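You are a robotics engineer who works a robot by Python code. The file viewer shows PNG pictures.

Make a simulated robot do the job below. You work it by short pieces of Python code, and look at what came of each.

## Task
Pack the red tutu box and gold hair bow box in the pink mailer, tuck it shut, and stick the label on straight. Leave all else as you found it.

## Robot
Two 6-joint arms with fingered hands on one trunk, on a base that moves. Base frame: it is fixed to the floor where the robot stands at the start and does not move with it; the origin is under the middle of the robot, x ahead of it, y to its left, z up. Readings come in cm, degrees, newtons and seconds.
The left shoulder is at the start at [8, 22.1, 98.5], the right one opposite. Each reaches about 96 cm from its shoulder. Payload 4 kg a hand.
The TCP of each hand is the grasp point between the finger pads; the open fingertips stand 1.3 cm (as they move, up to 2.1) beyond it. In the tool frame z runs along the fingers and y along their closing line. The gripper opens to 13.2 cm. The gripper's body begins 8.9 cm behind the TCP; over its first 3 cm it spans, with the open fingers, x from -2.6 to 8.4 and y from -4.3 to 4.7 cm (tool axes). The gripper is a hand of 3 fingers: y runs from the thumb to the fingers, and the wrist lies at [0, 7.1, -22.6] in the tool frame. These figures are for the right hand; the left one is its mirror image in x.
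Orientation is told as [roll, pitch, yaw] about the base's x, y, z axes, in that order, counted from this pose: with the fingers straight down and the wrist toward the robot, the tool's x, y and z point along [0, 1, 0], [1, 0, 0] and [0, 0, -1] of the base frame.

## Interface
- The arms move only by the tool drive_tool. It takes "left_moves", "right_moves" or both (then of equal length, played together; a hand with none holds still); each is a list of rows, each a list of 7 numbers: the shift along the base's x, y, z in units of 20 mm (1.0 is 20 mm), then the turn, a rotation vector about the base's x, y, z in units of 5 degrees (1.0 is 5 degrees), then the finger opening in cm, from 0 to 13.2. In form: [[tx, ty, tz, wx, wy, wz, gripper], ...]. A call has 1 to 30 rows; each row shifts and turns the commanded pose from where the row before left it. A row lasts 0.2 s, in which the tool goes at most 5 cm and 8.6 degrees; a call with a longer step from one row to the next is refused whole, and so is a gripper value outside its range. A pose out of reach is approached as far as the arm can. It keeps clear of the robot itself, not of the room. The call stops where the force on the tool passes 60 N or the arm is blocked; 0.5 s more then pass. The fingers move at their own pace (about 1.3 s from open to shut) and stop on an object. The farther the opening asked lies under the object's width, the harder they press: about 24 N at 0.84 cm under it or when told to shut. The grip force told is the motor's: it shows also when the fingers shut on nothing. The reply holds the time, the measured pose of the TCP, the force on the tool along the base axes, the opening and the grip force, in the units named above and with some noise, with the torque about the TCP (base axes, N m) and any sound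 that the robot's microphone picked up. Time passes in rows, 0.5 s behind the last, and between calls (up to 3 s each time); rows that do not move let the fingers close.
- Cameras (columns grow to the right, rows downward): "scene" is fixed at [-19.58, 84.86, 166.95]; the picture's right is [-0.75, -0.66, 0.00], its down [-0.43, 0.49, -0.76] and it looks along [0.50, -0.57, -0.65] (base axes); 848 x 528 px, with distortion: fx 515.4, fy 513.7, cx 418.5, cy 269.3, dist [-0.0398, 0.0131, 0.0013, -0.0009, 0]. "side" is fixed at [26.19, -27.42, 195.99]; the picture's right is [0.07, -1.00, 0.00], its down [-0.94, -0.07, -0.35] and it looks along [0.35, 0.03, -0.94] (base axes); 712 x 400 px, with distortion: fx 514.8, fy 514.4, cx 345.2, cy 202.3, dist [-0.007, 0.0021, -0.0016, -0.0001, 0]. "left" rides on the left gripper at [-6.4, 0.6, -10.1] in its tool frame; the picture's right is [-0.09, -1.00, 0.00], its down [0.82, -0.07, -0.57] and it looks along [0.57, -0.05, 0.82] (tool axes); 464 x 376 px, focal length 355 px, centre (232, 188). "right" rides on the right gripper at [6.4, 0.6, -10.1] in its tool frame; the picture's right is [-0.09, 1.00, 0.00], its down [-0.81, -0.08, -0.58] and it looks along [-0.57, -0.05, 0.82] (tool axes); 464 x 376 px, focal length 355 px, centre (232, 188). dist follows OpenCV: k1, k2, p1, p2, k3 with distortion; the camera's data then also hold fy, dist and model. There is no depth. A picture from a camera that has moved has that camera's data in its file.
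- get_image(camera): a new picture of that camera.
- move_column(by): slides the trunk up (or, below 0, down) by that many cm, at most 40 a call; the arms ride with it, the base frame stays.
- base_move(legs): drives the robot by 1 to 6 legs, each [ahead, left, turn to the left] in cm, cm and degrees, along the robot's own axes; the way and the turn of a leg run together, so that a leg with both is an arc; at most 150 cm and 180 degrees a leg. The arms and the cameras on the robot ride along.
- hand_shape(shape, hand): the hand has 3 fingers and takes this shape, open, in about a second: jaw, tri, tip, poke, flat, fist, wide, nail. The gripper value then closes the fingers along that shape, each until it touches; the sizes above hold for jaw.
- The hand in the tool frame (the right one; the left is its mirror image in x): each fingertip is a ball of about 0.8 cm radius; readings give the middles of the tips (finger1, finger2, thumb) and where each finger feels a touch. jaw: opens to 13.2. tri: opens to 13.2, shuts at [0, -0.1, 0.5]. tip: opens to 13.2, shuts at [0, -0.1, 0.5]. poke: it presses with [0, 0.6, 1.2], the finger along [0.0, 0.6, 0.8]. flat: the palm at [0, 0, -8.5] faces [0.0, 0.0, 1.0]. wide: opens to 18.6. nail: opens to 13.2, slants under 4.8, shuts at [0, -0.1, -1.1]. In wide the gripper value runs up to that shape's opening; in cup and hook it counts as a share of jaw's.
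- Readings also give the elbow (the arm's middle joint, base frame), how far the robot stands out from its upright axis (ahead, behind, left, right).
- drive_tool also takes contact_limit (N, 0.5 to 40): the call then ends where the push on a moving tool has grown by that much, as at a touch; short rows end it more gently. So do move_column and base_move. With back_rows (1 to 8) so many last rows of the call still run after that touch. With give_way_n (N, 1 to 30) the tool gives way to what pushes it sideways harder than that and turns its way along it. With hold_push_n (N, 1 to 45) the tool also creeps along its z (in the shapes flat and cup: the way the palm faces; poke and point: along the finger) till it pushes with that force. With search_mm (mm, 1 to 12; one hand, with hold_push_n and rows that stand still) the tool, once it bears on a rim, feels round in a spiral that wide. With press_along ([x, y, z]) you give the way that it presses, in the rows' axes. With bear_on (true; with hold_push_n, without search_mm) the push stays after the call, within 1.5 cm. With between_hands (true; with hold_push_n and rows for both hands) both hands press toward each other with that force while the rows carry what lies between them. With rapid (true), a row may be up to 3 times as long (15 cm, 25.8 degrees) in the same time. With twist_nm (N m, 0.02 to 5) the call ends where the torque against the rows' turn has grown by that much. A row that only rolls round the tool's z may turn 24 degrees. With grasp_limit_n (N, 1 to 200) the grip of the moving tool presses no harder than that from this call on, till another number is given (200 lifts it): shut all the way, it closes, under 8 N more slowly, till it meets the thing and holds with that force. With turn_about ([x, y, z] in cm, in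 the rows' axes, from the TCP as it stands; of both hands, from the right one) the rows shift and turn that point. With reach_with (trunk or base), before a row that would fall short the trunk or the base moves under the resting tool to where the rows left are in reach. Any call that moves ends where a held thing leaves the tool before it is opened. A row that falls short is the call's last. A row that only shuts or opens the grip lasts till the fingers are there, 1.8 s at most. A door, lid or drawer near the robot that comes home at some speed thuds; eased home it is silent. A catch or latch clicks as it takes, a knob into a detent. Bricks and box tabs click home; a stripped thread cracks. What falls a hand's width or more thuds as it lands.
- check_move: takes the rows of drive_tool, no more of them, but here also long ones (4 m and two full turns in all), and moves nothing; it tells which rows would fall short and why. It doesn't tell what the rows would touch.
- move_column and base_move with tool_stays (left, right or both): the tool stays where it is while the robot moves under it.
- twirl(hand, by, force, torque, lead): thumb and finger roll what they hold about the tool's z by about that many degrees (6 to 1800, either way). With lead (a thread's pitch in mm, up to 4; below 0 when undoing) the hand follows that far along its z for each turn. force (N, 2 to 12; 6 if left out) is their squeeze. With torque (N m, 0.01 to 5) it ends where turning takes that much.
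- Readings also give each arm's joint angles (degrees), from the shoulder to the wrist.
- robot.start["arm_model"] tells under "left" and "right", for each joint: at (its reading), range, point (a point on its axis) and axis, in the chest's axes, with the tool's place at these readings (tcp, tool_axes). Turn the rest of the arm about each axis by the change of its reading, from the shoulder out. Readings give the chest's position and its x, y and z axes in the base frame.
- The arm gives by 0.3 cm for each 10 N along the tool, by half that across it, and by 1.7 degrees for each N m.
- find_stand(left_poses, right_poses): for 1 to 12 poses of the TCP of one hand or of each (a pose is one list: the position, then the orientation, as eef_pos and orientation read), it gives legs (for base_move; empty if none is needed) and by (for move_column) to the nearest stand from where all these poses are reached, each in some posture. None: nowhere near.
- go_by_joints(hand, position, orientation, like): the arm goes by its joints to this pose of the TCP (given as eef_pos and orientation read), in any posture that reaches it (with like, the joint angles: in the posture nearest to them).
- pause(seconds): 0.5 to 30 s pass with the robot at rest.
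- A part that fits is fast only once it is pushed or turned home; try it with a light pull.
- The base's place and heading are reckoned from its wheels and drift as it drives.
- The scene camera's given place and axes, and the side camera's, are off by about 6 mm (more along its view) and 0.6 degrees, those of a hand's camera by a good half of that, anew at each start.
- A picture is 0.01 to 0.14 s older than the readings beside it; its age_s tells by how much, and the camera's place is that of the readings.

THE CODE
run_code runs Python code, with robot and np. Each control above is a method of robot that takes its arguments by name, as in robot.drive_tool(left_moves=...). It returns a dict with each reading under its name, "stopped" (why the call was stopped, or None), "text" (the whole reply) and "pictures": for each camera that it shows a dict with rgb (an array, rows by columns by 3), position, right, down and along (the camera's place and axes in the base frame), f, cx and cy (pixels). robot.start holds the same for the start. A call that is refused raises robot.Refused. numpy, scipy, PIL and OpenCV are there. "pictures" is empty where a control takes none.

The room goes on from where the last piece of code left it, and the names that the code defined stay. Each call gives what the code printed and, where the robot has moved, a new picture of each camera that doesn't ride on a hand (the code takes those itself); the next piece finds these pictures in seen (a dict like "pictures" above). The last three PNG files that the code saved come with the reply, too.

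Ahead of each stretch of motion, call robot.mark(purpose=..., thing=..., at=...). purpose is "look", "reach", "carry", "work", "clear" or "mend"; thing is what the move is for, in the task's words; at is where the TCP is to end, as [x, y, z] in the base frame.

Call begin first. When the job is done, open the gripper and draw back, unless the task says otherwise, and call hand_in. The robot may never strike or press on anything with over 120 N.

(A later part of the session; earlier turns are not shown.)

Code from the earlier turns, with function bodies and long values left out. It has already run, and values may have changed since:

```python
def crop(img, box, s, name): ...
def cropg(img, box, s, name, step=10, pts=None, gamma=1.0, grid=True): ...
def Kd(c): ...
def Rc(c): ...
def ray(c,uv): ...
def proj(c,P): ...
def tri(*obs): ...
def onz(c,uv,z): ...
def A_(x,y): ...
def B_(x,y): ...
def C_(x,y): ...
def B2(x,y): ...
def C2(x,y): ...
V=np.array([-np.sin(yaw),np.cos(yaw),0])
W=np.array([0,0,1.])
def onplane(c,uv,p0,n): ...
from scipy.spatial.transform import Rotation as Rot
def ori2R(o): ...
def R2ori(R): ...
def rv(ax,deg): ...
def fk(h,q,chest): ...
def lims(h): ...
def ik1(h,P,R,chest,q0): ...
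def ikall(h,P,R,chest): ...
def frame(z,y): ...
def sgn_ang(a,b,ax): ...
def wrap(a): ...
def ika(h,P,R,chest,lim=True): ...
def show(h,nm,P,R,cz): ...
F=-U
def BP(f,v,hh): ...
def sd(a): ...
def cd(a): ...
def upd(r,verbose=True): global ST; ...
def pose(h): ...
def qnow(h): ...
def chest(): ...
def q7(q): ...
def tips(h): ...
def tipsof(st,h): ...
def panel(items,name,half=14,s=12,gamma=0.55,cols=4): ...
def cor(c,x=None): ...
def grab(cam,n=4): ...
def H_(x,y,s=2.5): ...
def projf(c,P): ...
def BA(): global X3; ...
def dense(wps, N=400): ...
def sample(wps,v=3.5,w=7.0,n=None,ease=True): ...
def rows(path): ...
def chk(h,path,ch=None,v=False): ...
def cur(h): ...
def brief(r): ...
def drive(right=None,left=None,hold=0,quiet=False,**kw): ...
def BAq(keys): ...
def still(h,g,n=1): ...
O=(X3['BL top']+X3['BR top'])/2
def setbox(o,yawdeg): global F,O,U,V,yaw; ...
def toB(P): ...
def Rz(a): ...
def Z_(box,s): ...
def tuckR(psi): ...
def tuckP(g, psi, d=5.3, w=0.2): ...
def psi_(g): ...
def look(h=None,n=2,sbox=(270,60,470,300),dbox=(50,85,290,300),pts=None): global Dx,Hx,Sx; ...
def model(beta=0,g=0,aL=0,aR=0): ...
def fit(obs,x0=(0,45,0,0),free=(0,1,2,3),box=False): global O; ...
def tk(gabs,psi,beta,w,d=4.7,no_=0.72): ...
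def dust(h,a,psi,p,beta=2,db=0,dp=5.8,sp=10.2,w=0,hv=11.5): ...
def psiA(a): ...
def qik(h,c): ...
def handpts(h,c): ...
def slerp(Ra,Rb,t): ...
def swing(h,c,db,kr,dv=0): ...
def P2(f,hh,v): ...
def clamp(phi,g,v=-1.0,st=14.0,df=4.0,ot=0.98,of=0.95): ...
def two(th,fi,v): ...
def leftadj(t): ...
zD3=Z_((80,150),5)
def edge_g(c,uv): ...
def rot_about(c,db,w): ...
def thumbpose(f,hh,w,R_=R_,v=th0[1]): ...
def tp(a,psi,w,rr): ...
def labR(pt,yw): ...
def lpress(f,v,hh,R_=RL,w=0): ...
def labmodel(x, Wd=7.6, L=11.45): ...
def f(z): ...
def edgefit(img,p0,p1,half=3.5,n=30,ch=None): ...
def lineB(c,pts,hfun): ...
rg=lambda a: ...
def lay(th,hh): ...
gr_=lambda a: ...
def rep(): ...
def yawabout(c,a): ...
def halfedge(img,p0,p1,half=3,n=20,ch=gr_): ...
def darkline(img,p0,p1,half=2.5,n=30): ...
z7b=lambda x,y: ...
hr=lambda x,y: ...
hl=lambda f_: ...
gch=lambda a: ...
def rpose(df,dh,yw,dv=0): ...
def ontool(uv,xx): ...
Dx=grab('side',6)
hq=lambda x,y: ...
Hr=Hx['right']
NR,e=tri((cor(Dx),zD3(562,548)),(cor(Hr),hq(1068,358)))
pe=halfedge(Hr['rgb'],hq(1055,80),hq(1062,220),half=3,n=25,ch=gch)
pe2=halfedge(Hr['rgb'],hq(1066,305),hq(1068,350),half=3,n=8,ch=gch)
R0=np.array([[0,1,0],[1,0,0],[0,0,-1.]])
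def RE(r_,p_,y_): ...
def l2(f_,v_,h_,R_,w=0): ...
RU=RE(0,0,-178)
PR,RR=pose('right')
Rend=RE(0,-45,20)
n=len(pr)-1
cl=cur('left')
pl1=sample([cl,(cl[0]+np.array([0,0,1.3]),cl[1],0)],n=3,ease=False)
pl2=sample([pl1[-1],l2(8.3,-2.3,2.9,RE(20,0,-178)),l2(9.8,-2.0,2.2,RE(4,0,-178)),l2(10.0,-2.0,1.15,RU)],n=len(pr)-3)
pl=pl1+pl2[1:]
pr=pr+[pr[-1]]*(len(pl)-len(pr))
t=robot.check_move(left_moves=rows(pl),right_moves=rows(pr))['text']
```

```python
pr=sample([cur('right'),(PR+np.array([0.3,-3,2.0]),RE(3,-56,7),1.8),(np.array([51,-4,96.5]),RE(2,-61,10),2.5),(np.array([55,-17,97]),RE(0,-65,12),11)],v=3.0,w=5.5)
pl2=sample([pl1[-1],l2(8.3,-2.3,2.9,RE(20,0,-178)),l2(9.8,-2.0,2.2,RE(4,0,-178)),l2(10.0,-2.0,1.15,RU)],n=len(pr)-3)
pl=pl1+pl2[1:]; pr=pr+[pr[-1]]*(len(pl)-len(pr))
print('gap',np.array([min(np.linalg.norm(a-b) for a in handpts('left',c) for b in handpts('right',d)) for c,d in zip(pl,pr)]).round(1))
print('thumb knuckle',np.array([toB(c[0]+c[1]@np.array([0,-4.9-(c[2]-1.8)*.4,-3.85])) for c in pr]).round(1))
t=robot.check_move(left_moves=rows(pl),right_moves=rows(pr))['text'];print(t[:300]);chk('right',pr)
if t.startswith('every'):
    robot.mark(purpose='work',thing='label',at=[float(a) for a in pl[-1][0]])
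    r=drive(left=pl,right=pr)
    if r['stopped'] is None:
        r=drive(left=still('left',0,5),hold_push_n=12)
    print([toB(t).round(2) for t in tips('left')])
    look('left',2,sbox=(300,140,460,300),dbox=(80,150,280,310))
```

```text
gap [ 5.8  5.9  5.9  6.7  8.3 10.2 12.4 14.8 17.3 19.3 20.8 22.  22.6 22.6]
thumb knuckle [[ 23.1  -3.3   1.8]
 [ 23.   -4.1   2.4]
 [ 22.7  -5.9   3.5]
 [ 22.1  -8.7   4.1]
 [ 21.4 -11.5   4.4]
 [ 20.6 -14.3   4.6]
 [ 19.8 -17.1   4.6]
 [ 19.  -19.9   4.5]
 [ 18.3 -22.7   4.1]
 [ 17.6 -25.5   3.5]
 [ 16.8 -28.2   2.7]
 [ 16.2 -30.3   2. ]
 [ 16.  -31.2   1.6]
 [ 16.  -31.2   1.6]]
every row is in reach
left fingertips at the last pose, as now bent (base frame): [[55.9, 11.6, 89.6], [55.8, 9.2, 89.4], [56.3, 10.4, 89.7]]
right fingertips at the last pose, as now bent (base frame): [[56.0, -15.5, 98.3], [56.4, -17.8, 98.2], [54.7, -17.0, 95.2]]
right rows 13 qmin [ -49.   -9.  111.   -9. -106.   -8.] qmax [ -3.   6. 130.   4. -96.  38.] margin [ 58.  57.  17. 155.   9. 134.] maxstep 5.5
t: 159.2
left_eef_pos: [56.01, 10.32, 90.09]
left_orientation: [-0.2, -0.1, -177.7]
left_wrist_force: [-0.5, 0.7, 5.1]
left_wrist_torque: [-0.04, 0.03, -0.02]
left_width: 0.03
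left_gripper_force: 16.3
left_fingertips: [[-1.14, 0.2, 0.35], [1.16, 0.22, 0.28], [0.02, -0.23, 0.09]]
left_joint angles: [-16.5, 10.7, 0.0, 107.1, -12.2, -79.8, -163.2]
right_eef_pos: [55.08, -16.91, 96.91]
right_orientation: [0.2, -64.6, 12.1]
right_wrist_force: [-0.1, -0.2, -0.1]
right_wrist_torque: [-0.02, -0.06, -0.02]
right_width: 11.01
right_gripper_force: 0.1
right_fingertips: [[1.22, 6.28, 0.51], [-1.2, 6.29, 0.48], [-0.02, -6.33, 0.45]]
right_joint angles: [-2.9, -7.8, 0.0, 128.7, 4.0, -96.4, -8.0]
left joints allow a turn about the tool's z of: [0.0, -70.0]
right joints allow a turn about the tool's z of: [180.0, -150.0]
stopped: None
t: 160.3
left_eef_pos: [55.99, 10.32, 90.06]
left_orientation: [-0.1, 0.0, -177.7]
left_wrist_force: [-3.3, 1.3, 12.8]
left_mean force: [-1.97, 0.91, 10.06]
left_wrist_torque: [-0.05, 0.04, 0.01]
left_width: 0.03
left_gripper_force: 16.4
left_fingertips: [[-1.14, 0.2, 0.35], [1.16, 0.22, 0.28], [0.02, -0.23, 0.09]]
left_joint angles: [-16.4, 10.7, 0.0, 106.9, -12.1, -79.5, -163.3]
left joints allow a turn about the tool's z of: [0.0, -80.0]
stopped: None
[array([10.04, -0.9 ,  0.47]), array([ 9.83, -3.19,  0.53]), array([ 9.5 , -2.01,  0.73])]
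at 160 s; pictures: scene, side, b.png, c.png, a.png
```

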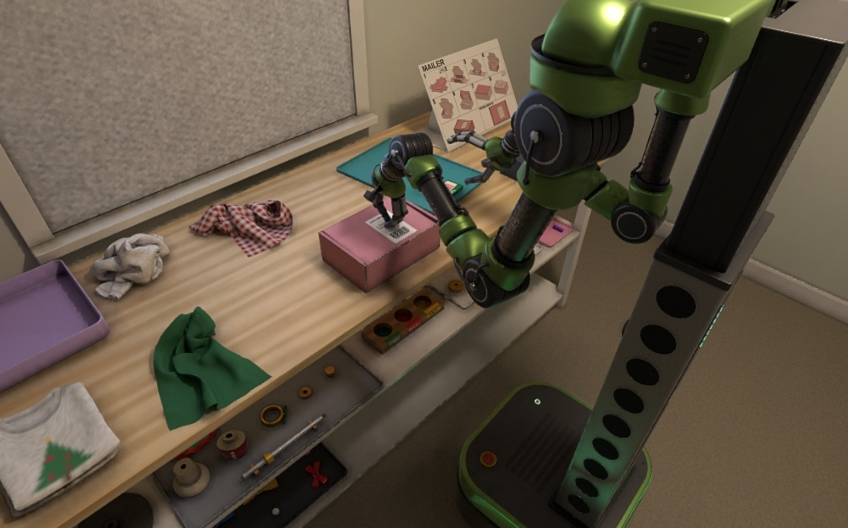

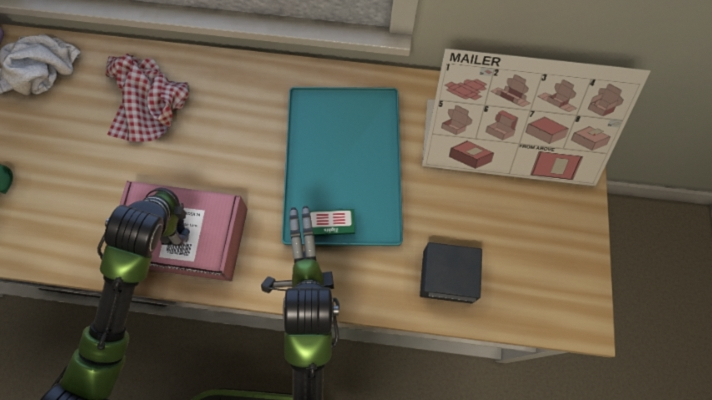

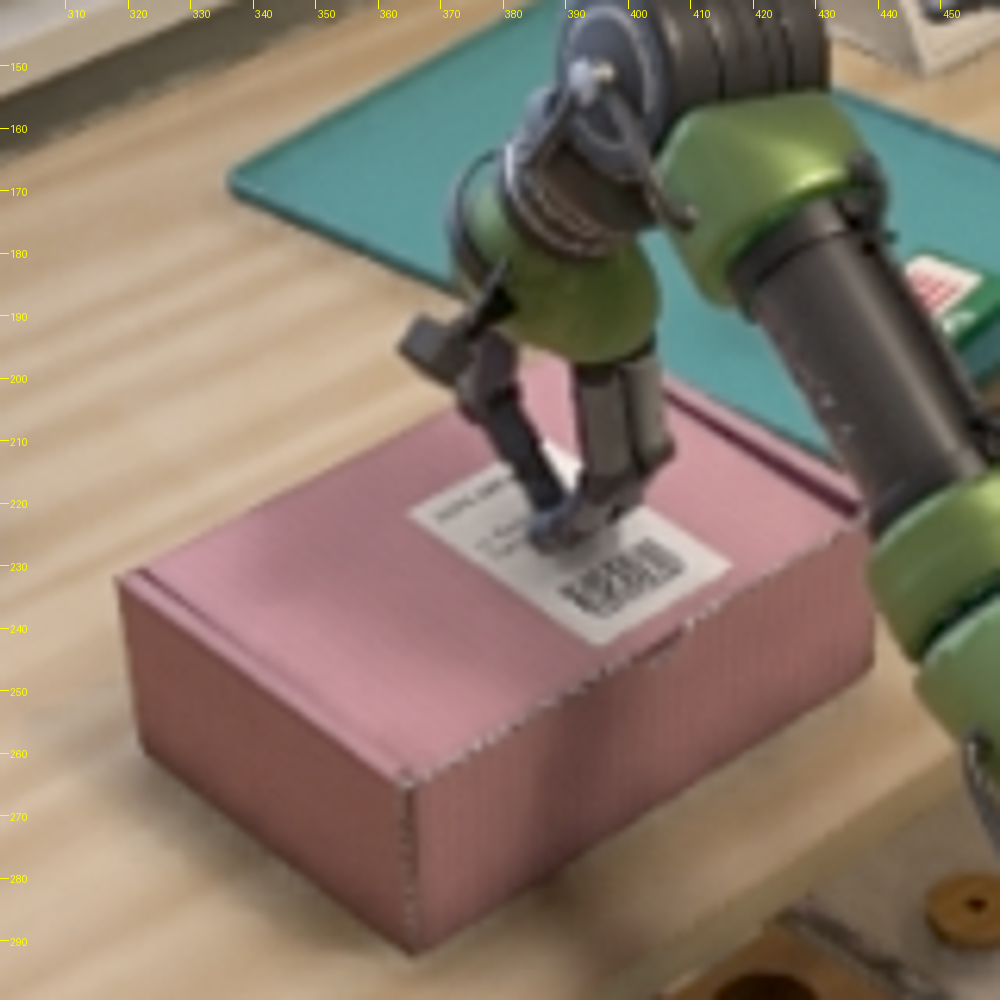

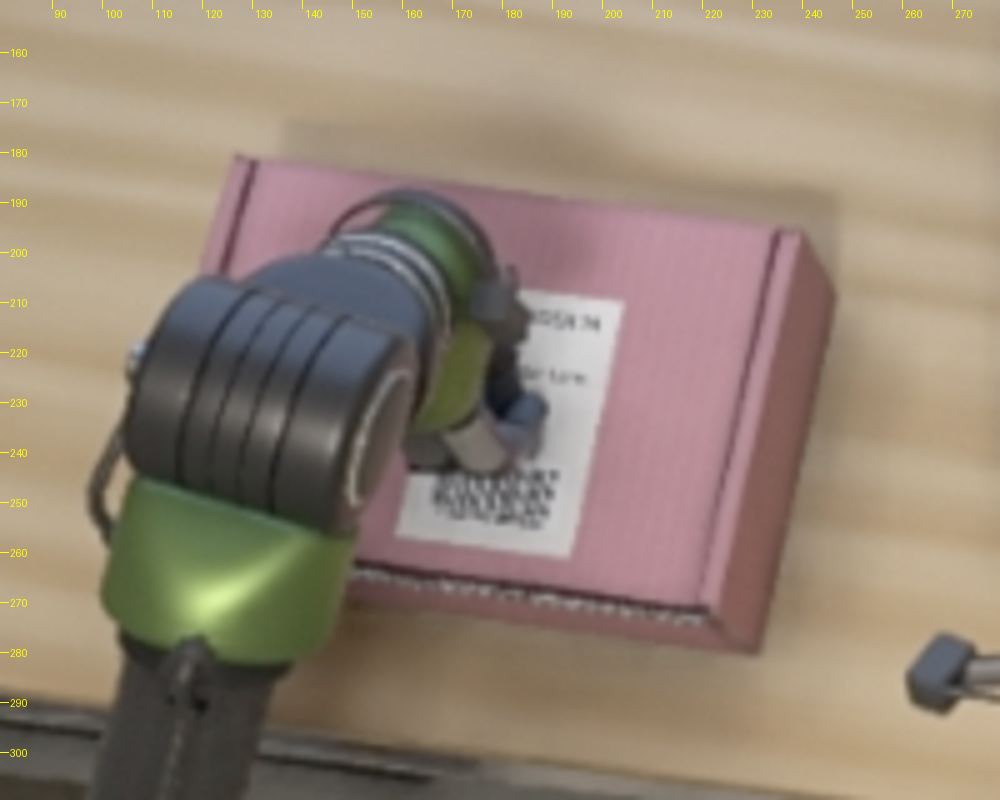

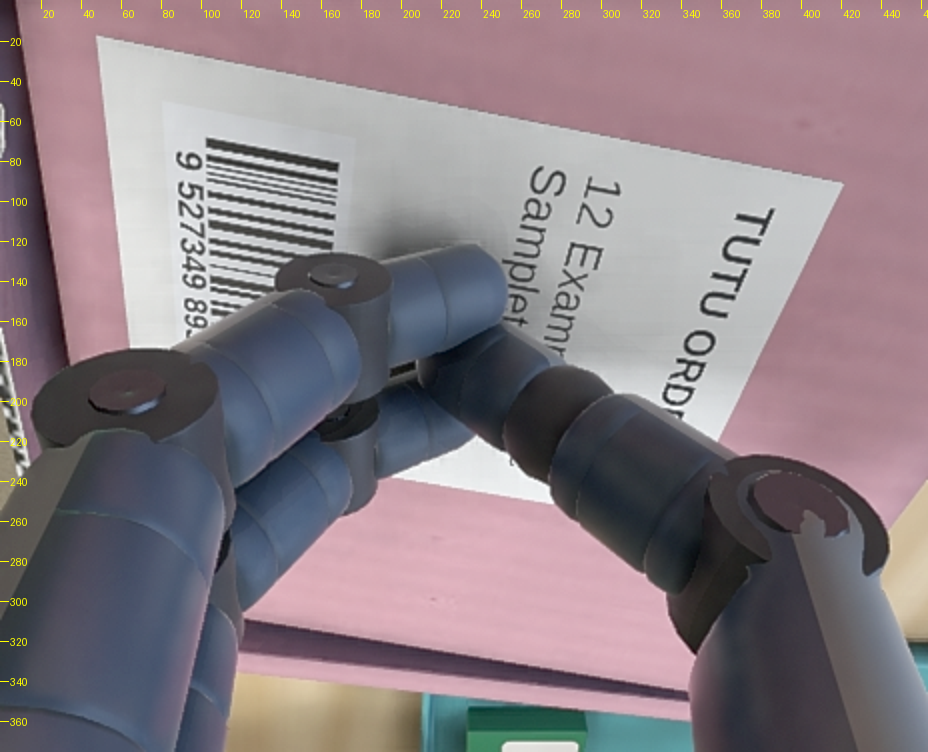

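```python
cl=cur('left')
pl=sample([cl,(cl[0]+0.3*F+1.4*W,RU,0),(cl[0]+3.5*F+1.4*W,RU,0),(cl[0]+3.9*F+0.35*W,RU,0)],v=1.5,w=5)
print(len(pl)-1,robot.check_move(left_moves=rows(pl))['text'][:40])
robot.mark(purpose='work',thing='label',at=[float(a) for a in pl[-1][0]])
r=drive(left=pl,quiet=True)
if r['stopped'] is None:
    r=drive(left=still('left',0,6),hold_push_n=12)
print([toB(t).round(2) for t in tips('left')])
look('left',3,sbox=(300,140,460,300),dbox=(80,150,280,310))
```

```text
6 every row is in reach
left fingertips at
stopped: None
t: 163.8
left_eef_pos: [52.13, 10.56, 89.84]
left_orientation: [0.0, 0.0, -178.3]
left_wrist_force: [-3.7, 0.0, 11.7]
left_mean force: [-3.11, -0.58, 9.91]
left_wrist_torque: [-0.12, 0.01, -0.05]
left_width: 0.03
left_gripper_force: 15.8
left_fingertips: [[-1.14, 0.2, 0.35], [1.18, 0.18, 0.28], [0.02, -0.23, 0.09]]
left_joint angles: [-17.4, 5.0, 0.0, 113.7, -12.2, -80.6, -163.0]
left joints allow a turn about the tool's z of: [0.0, -70.0]
stopped: None
[array([13.9 , -0.89,  0.25]), array([13.67, -3.2 ,  0.32]), array([13.36, -2.  ,  0.51])]
at 164 s; pictures: scene, side, b.png, c.png, a.png
```

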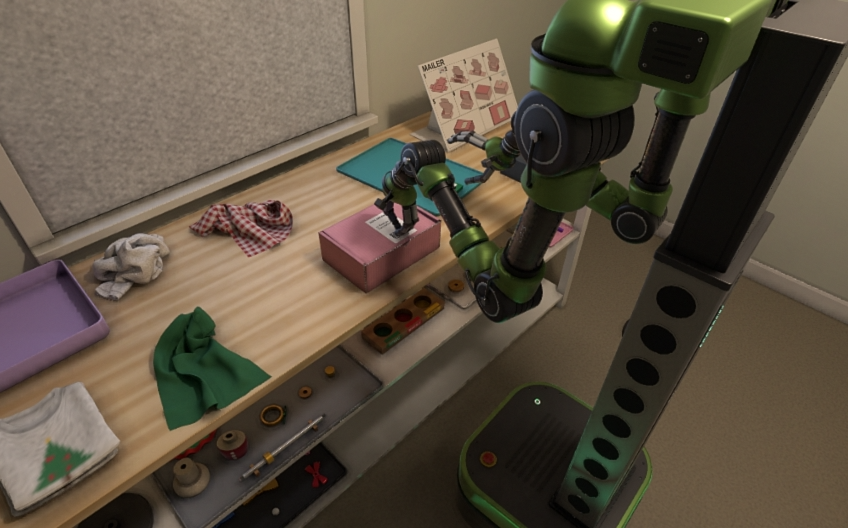

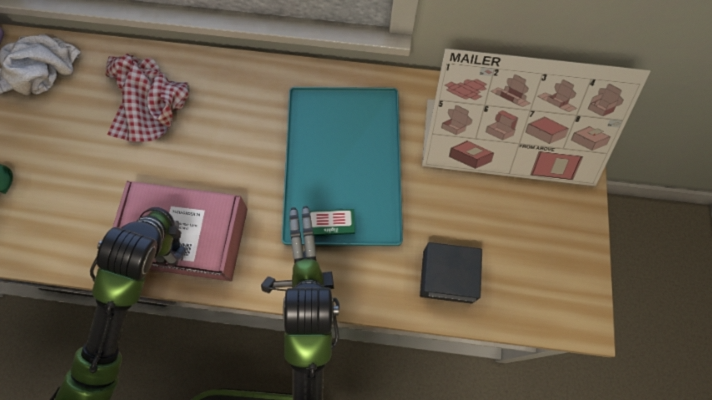

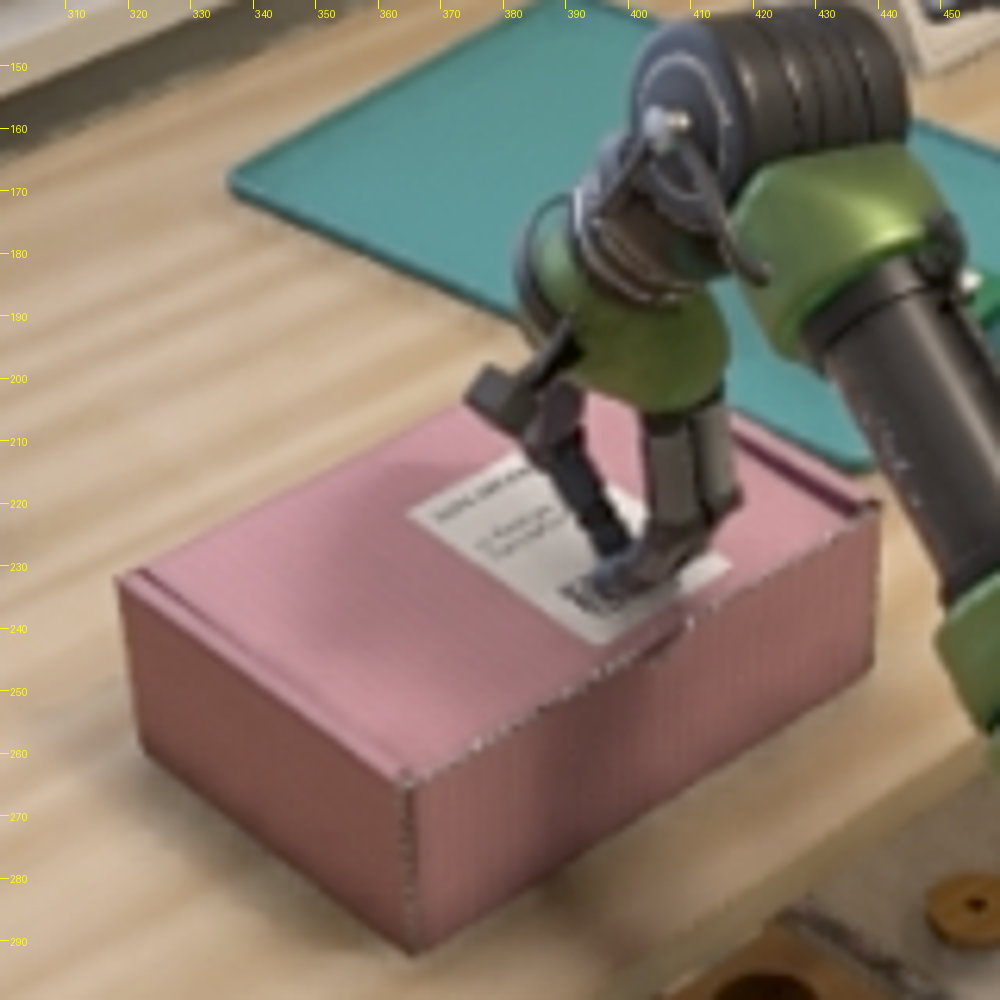

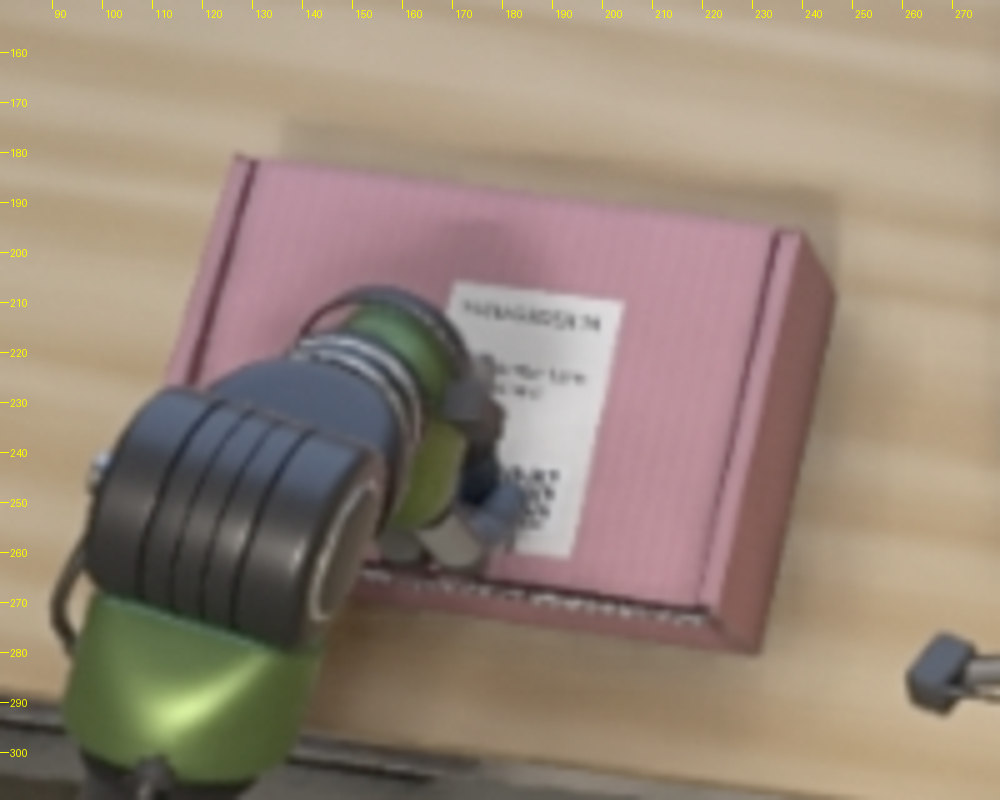

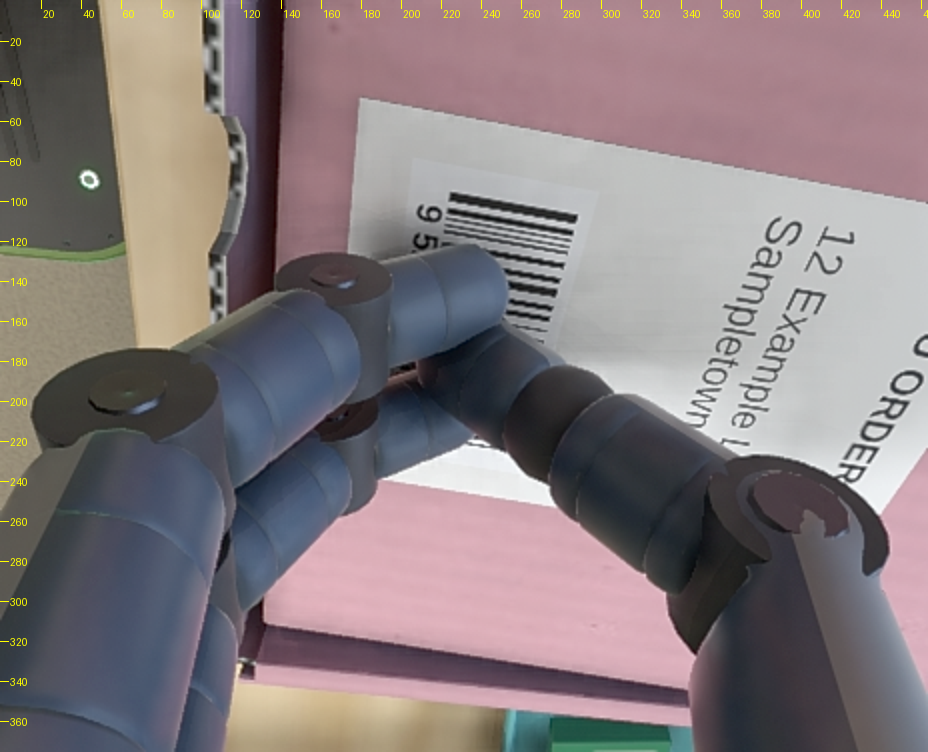

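```python
Hl=Hx
h2=lambda x,y:np.array([x/2-.5,y/2-.5])
for nm,p,h_ in (('lid edge',(283,20),-.6),('lid edge',(276,230),-.6),('lid corner R',(263,622),-.6),('wall in',(223,20),0),('wall out',(205,20),0),('wall in',(228,290),0),('wall out',(210,290),0),('side wall end',(240,676),0),('side wall end in',(243,657),0),('label NL',(360,98),-.55)):
    print(nm,toB(onz(cor(Hl),h2(*p),O[2]+h_)).round(2))
Dx=grab('side',6);Sx=grab('scene',6)
pe=halfedge(Dx['rgb'],zD3(622,315),zD3(573,545),half=2.5,n=25,ch=gch);print('label right edge',lineB(Dx,pe,hl))
pe=halfedge(Dx['rgb'],zD3(470,283),zD3(610,299),half=2.5,n=25,ch=gch);print('label far edge',lineB(Dx,pe,hl))
pe=darkline(Dx['rgb'],zD3(777,245),zD3(704,560));print('right slot',lineB(Dx,pe,lambda f_:-0.1))
pe=darkline(Dx['rgb'],zD3(252,175),zD3(195,375));print('left slot',lineB(Dx,pe,lambda f_:-0.1))
pe=halfedge(Dx['rgb'],zD3(275,161),zD3(760,227),half=2.5,n=40,ch=lambda a:a[...,2]-a[...,1]);print('hinge',lineB(Dx,pe,lambda f_:0.05))
pe=halfedge(Hl['rgb'],h2(375,101),h2(915,200),half=3,n=25,ch=gch);print('L label left edge',lineB(Hl,pe,hl))
pe=halfedge(Hl['rgb'],h2(275,625),h2(680,688),half=3,n=25,ch=gch);print('L lid right edge',lineB(Hl,pe,hl))
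cropg(Dx['rgb'],(190,235,250,290),16,'c.png',step=5,gamma=0.8)
cropg(Sx['rgb'],(345,205,450,300),10,'b.png',step=10,gamma=0.6)
```

```text
lid edge [16.98  2.17 -0.6 ]
lid edge [16.98 -1.14 -0.6 ]
lid corner R [ 16.99 -12.21  -0.6 ]
wall in [17.67  2.13  0.  ]
wall out [17.92  2.09  0.  ]
wall in [17.64 -2.11  0.  ]
wall out [17.94 -2.17  0.  ]
side wall end [ 17.42 -13.79   0.  ]
side wall end in [ 17.34 -12.91   0.  ]
label NL [15.77  1.3  -0.55]
label right edge (array([10.14, -5.92, -0.34]), 1.22)
label far edge (array([ 4.38, -2.01, -0.12]), 0.47)
right slot (array([  8.09, -11.82,  -0.1 ]), 0.17)
left slot (array([ 5.52, 12.08, -0.1 ]), 0.87)
hinge (array([-0.06,  0.06,  0.05]), -0.07)
L label left edge (array([11.23,  1.37, -0.38]), 0.78)
L lid right edge (array([ 11.23, -12.35,  -0.38]), -1.07)
at 164 s; pictures: c.png, b.png
```

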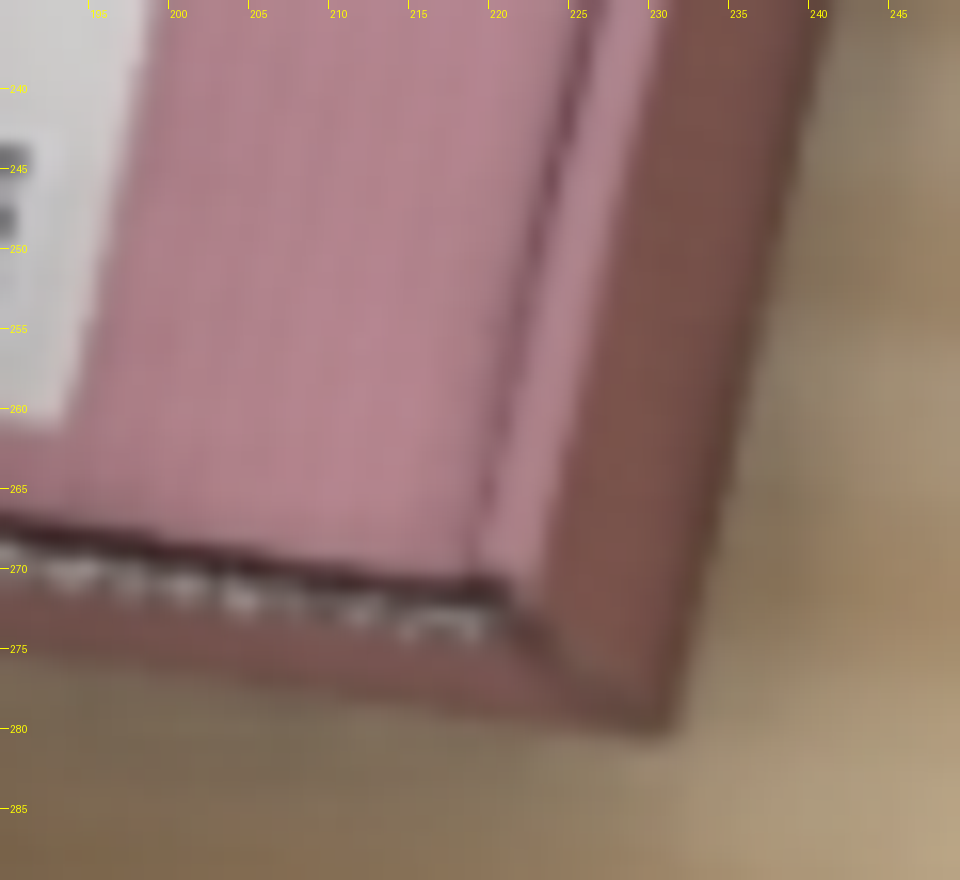

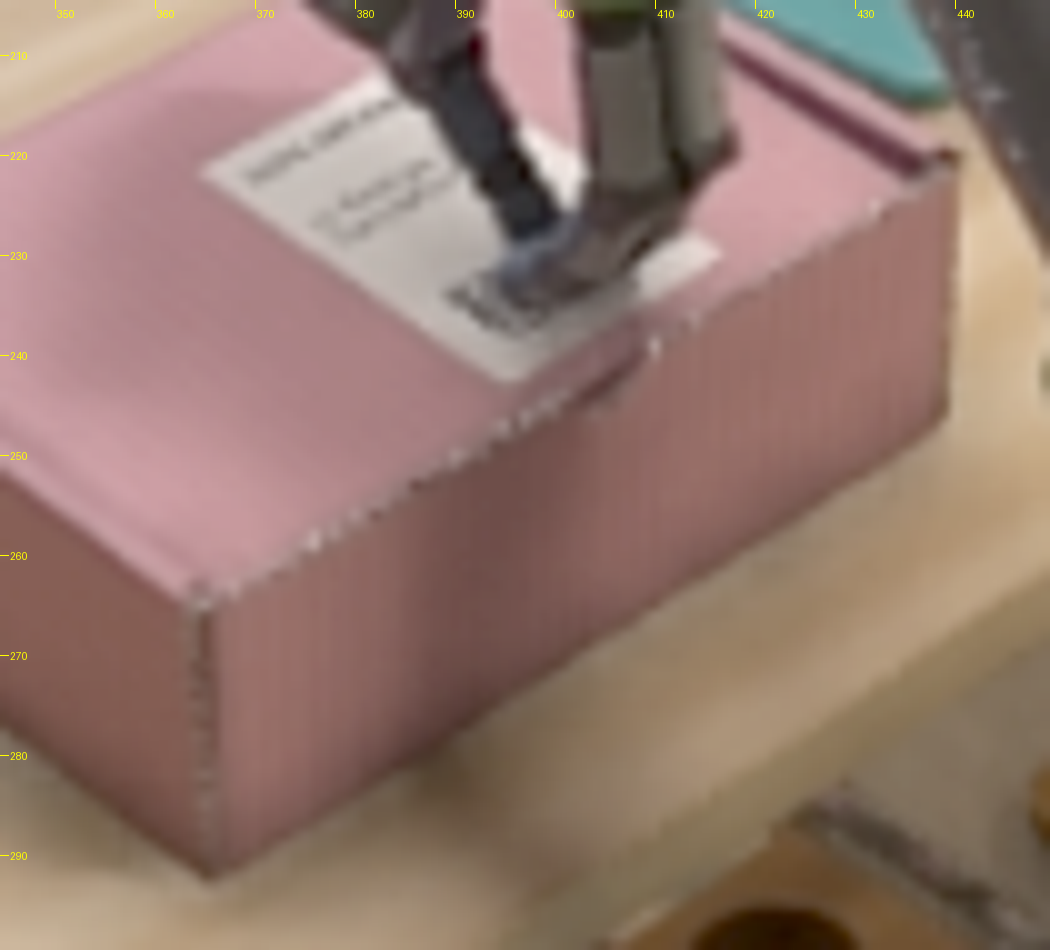

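```python
cl=cur('left');c0=cl[0].copy()
def lp(f_,v_): return (c0+(f_-13.8)*F+(v_+2.05)*V+(hl(f_)-hl(13.8))*W,RU,0)
pl=[cl]+sample([cl,lp(14.1,-0.9),lp(13.4,-0.45),lp(10.0,-0.45)],v=1.0,w=5)
print(len(pl)-1,robot.check_move(left_moves=rows(pl))['text'][:40])
Dprev=Dx
robot.mark(purpose='work',thing='label',at=[float(a) for a in pl[-1][0]])
r=drive(left=pl,hold_push_n=5)
print([toB(t).round(2) for t in tips('left')])
look('left',3,sbox=(300,140,460,300),dbox=(80,150,280,310))
```

```text
9 every row is in reach
left fingertips at
t: 166.1
left_eef_pos: [56.05, 11.98, 90.08]
left_orientation: [0.2, -0.3, -177.8]
left_wrist_force: [-3.3, 0.3, 7.6]
left_wrist_torque: [-0.1, 0.04, -0.03]
left_width: 0.03
left_gripper_force: 16.2
left_fingertips: [[-1.14, 0.2, 0.35], [1.23, 0.27, 0.28], [0.02, -0.23, 0.09]]
left_joint angles: [-14.1, 10.0, 0.0, 108.0, -10.3, -79.5, -165.4]
left joints allow a turn about the tool's z of: [0.0, -80.0]
stopped: None
[array([10.08,  0.76,  0.48]), array([ 9.92, -1.61,  0.56]), array([ 9.54, -0.35,  0.74])]
at 166 s; pictures: scene, side, b.png, c.png, a.png
```

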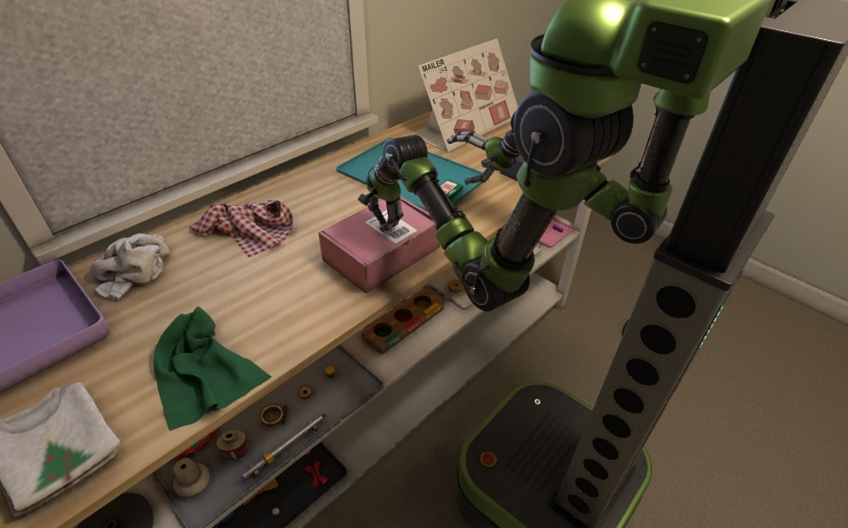

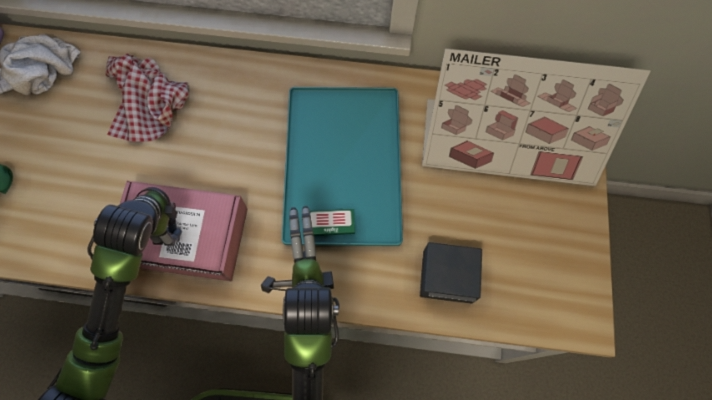

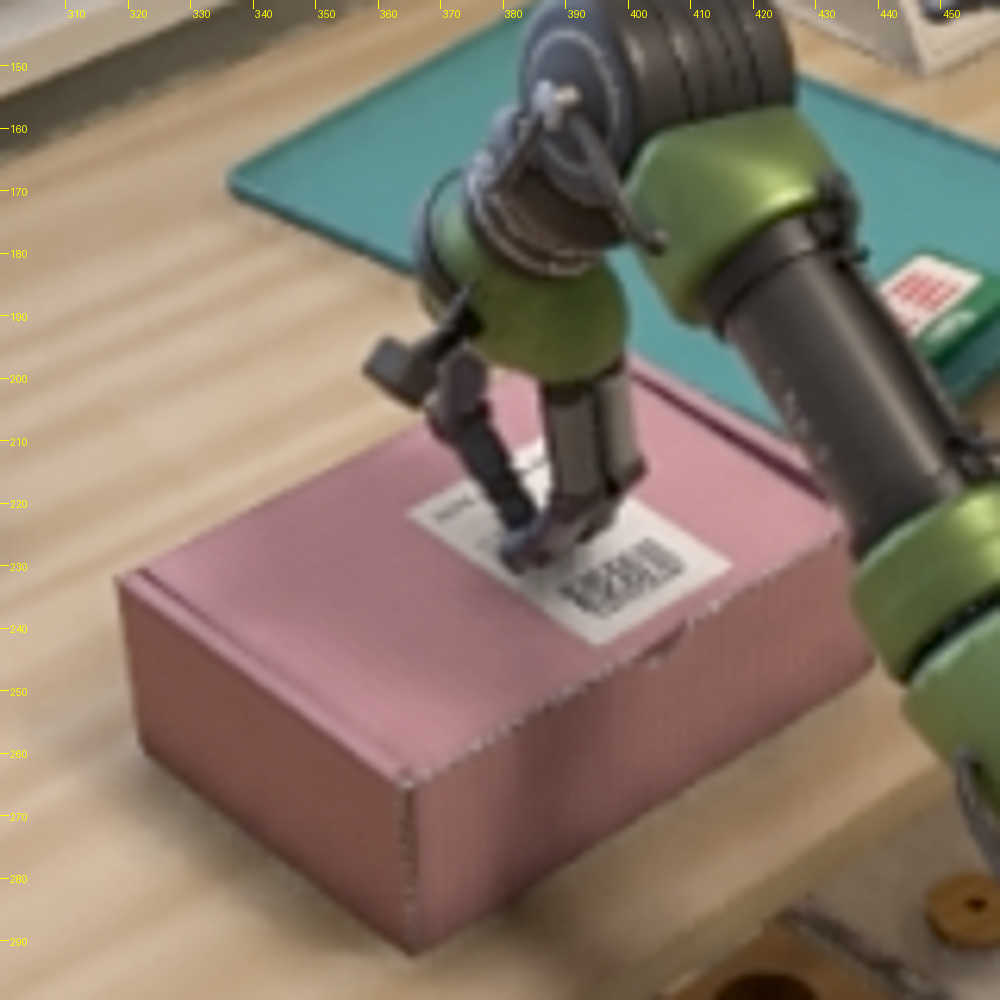

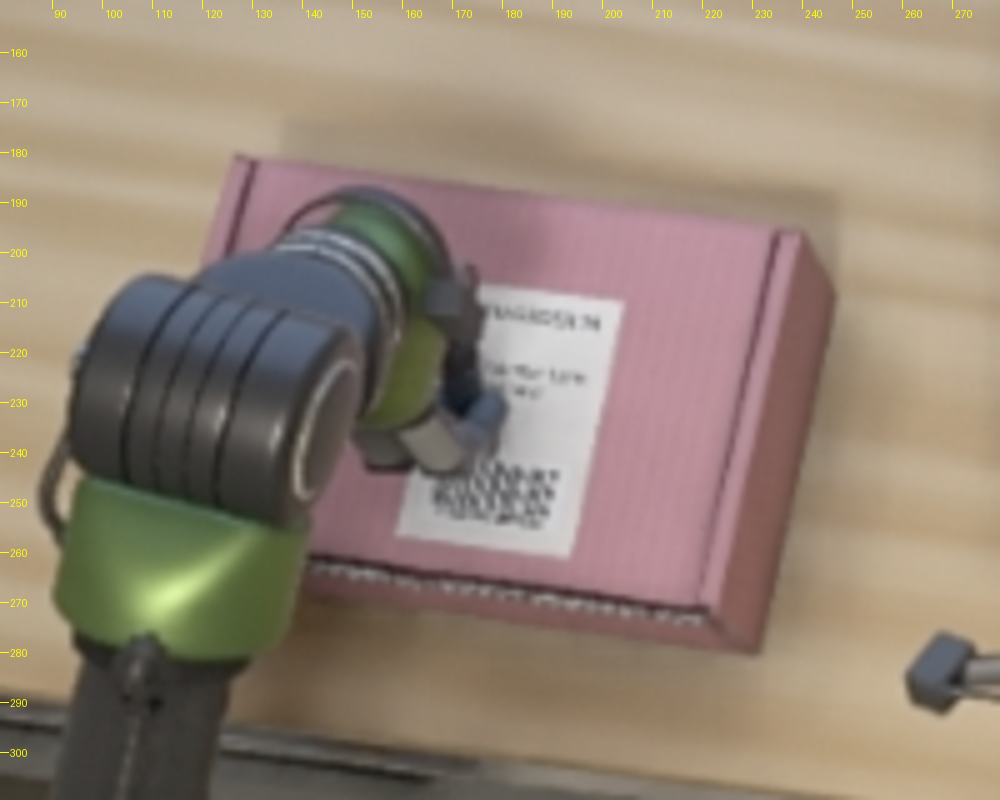

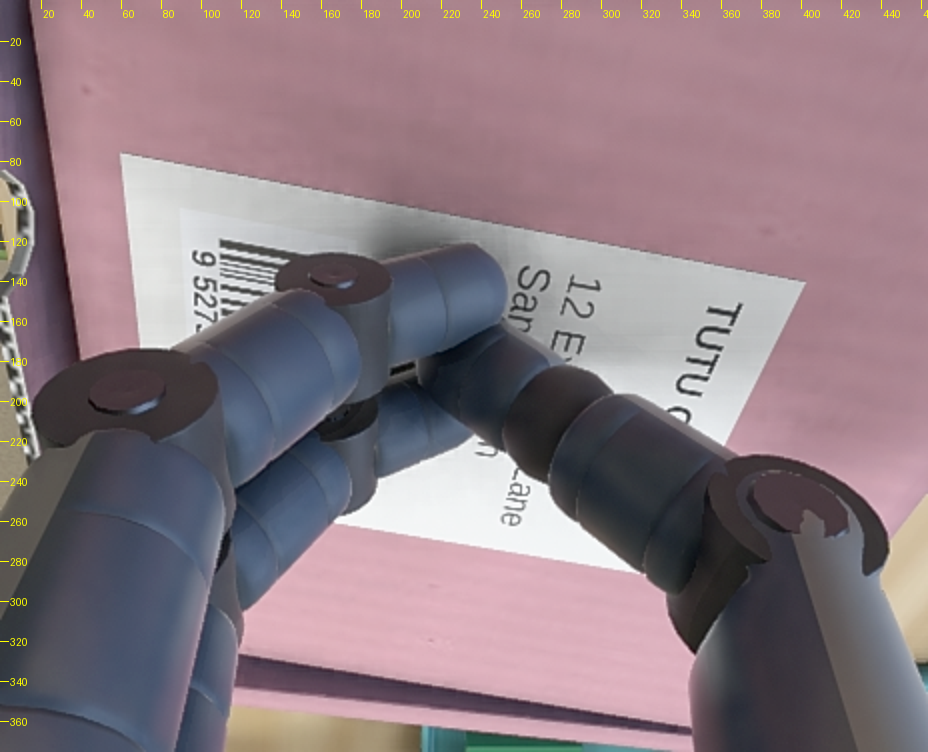

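```python
cl=cur('left');c0=cl[0].copy()
def lp(f_,v_): return (c0+(f_-10)*F+(v_+0.43)*V+(hl(f_)-hl(10))*W,RU,0)
pl=sample([cl,lp(6.0,-0.43),lp(5.0,-0.9),lp(5.0,-3.2),lp(6.0,-3.7),lp(14.2,-3.75)],v=1.3,w=5)
print(len(pl)-1,robot.check_move(left_moves=rows(pl))['text'][:40])
robot.mark(purpose='work',thing='label',at=[float(a) for a in pl[-1][0]])
r=drive(left=pl,hold_push_n=6)
print([toB(t).round(2) for t in tips('left')])
look('left',3,sbox=(300,140,460,300),dbox=(80,150,280,310))
```

```text
15 every row is in reach
left fingertips at
t: 169.6
left_eef_pos: [51.87, 8.88, 89.81]
left_orientation: [-0.1, 0.3, -177.9]
left_wrist_force: [0.5, 0.6, 5.1]
left_wrist_torque: [-0.04, -0.01, -0.02]
left_width: 0.03
left_gripper_force: 16.3
left_fingertips: [[-1.14, 0.2, 0.35], [1.21, 0.19, 0.3], [0.02, -0.23, 0.09]]
left_joint angles: [-20.2, 5.1, 0.0, 113.6, -14.5, -80.9, -160.3]
left joints allow a turn about the tool's z of: [10.0, -70.0]
stopped: None
[array([14.06, -2.58,  0.22]), array([13.83, -4.92,  0.26]), array([13.52, -3.7 ,  0.48])]
at 170 s; pictures: scene, side, b.png, c.png, a.png
```

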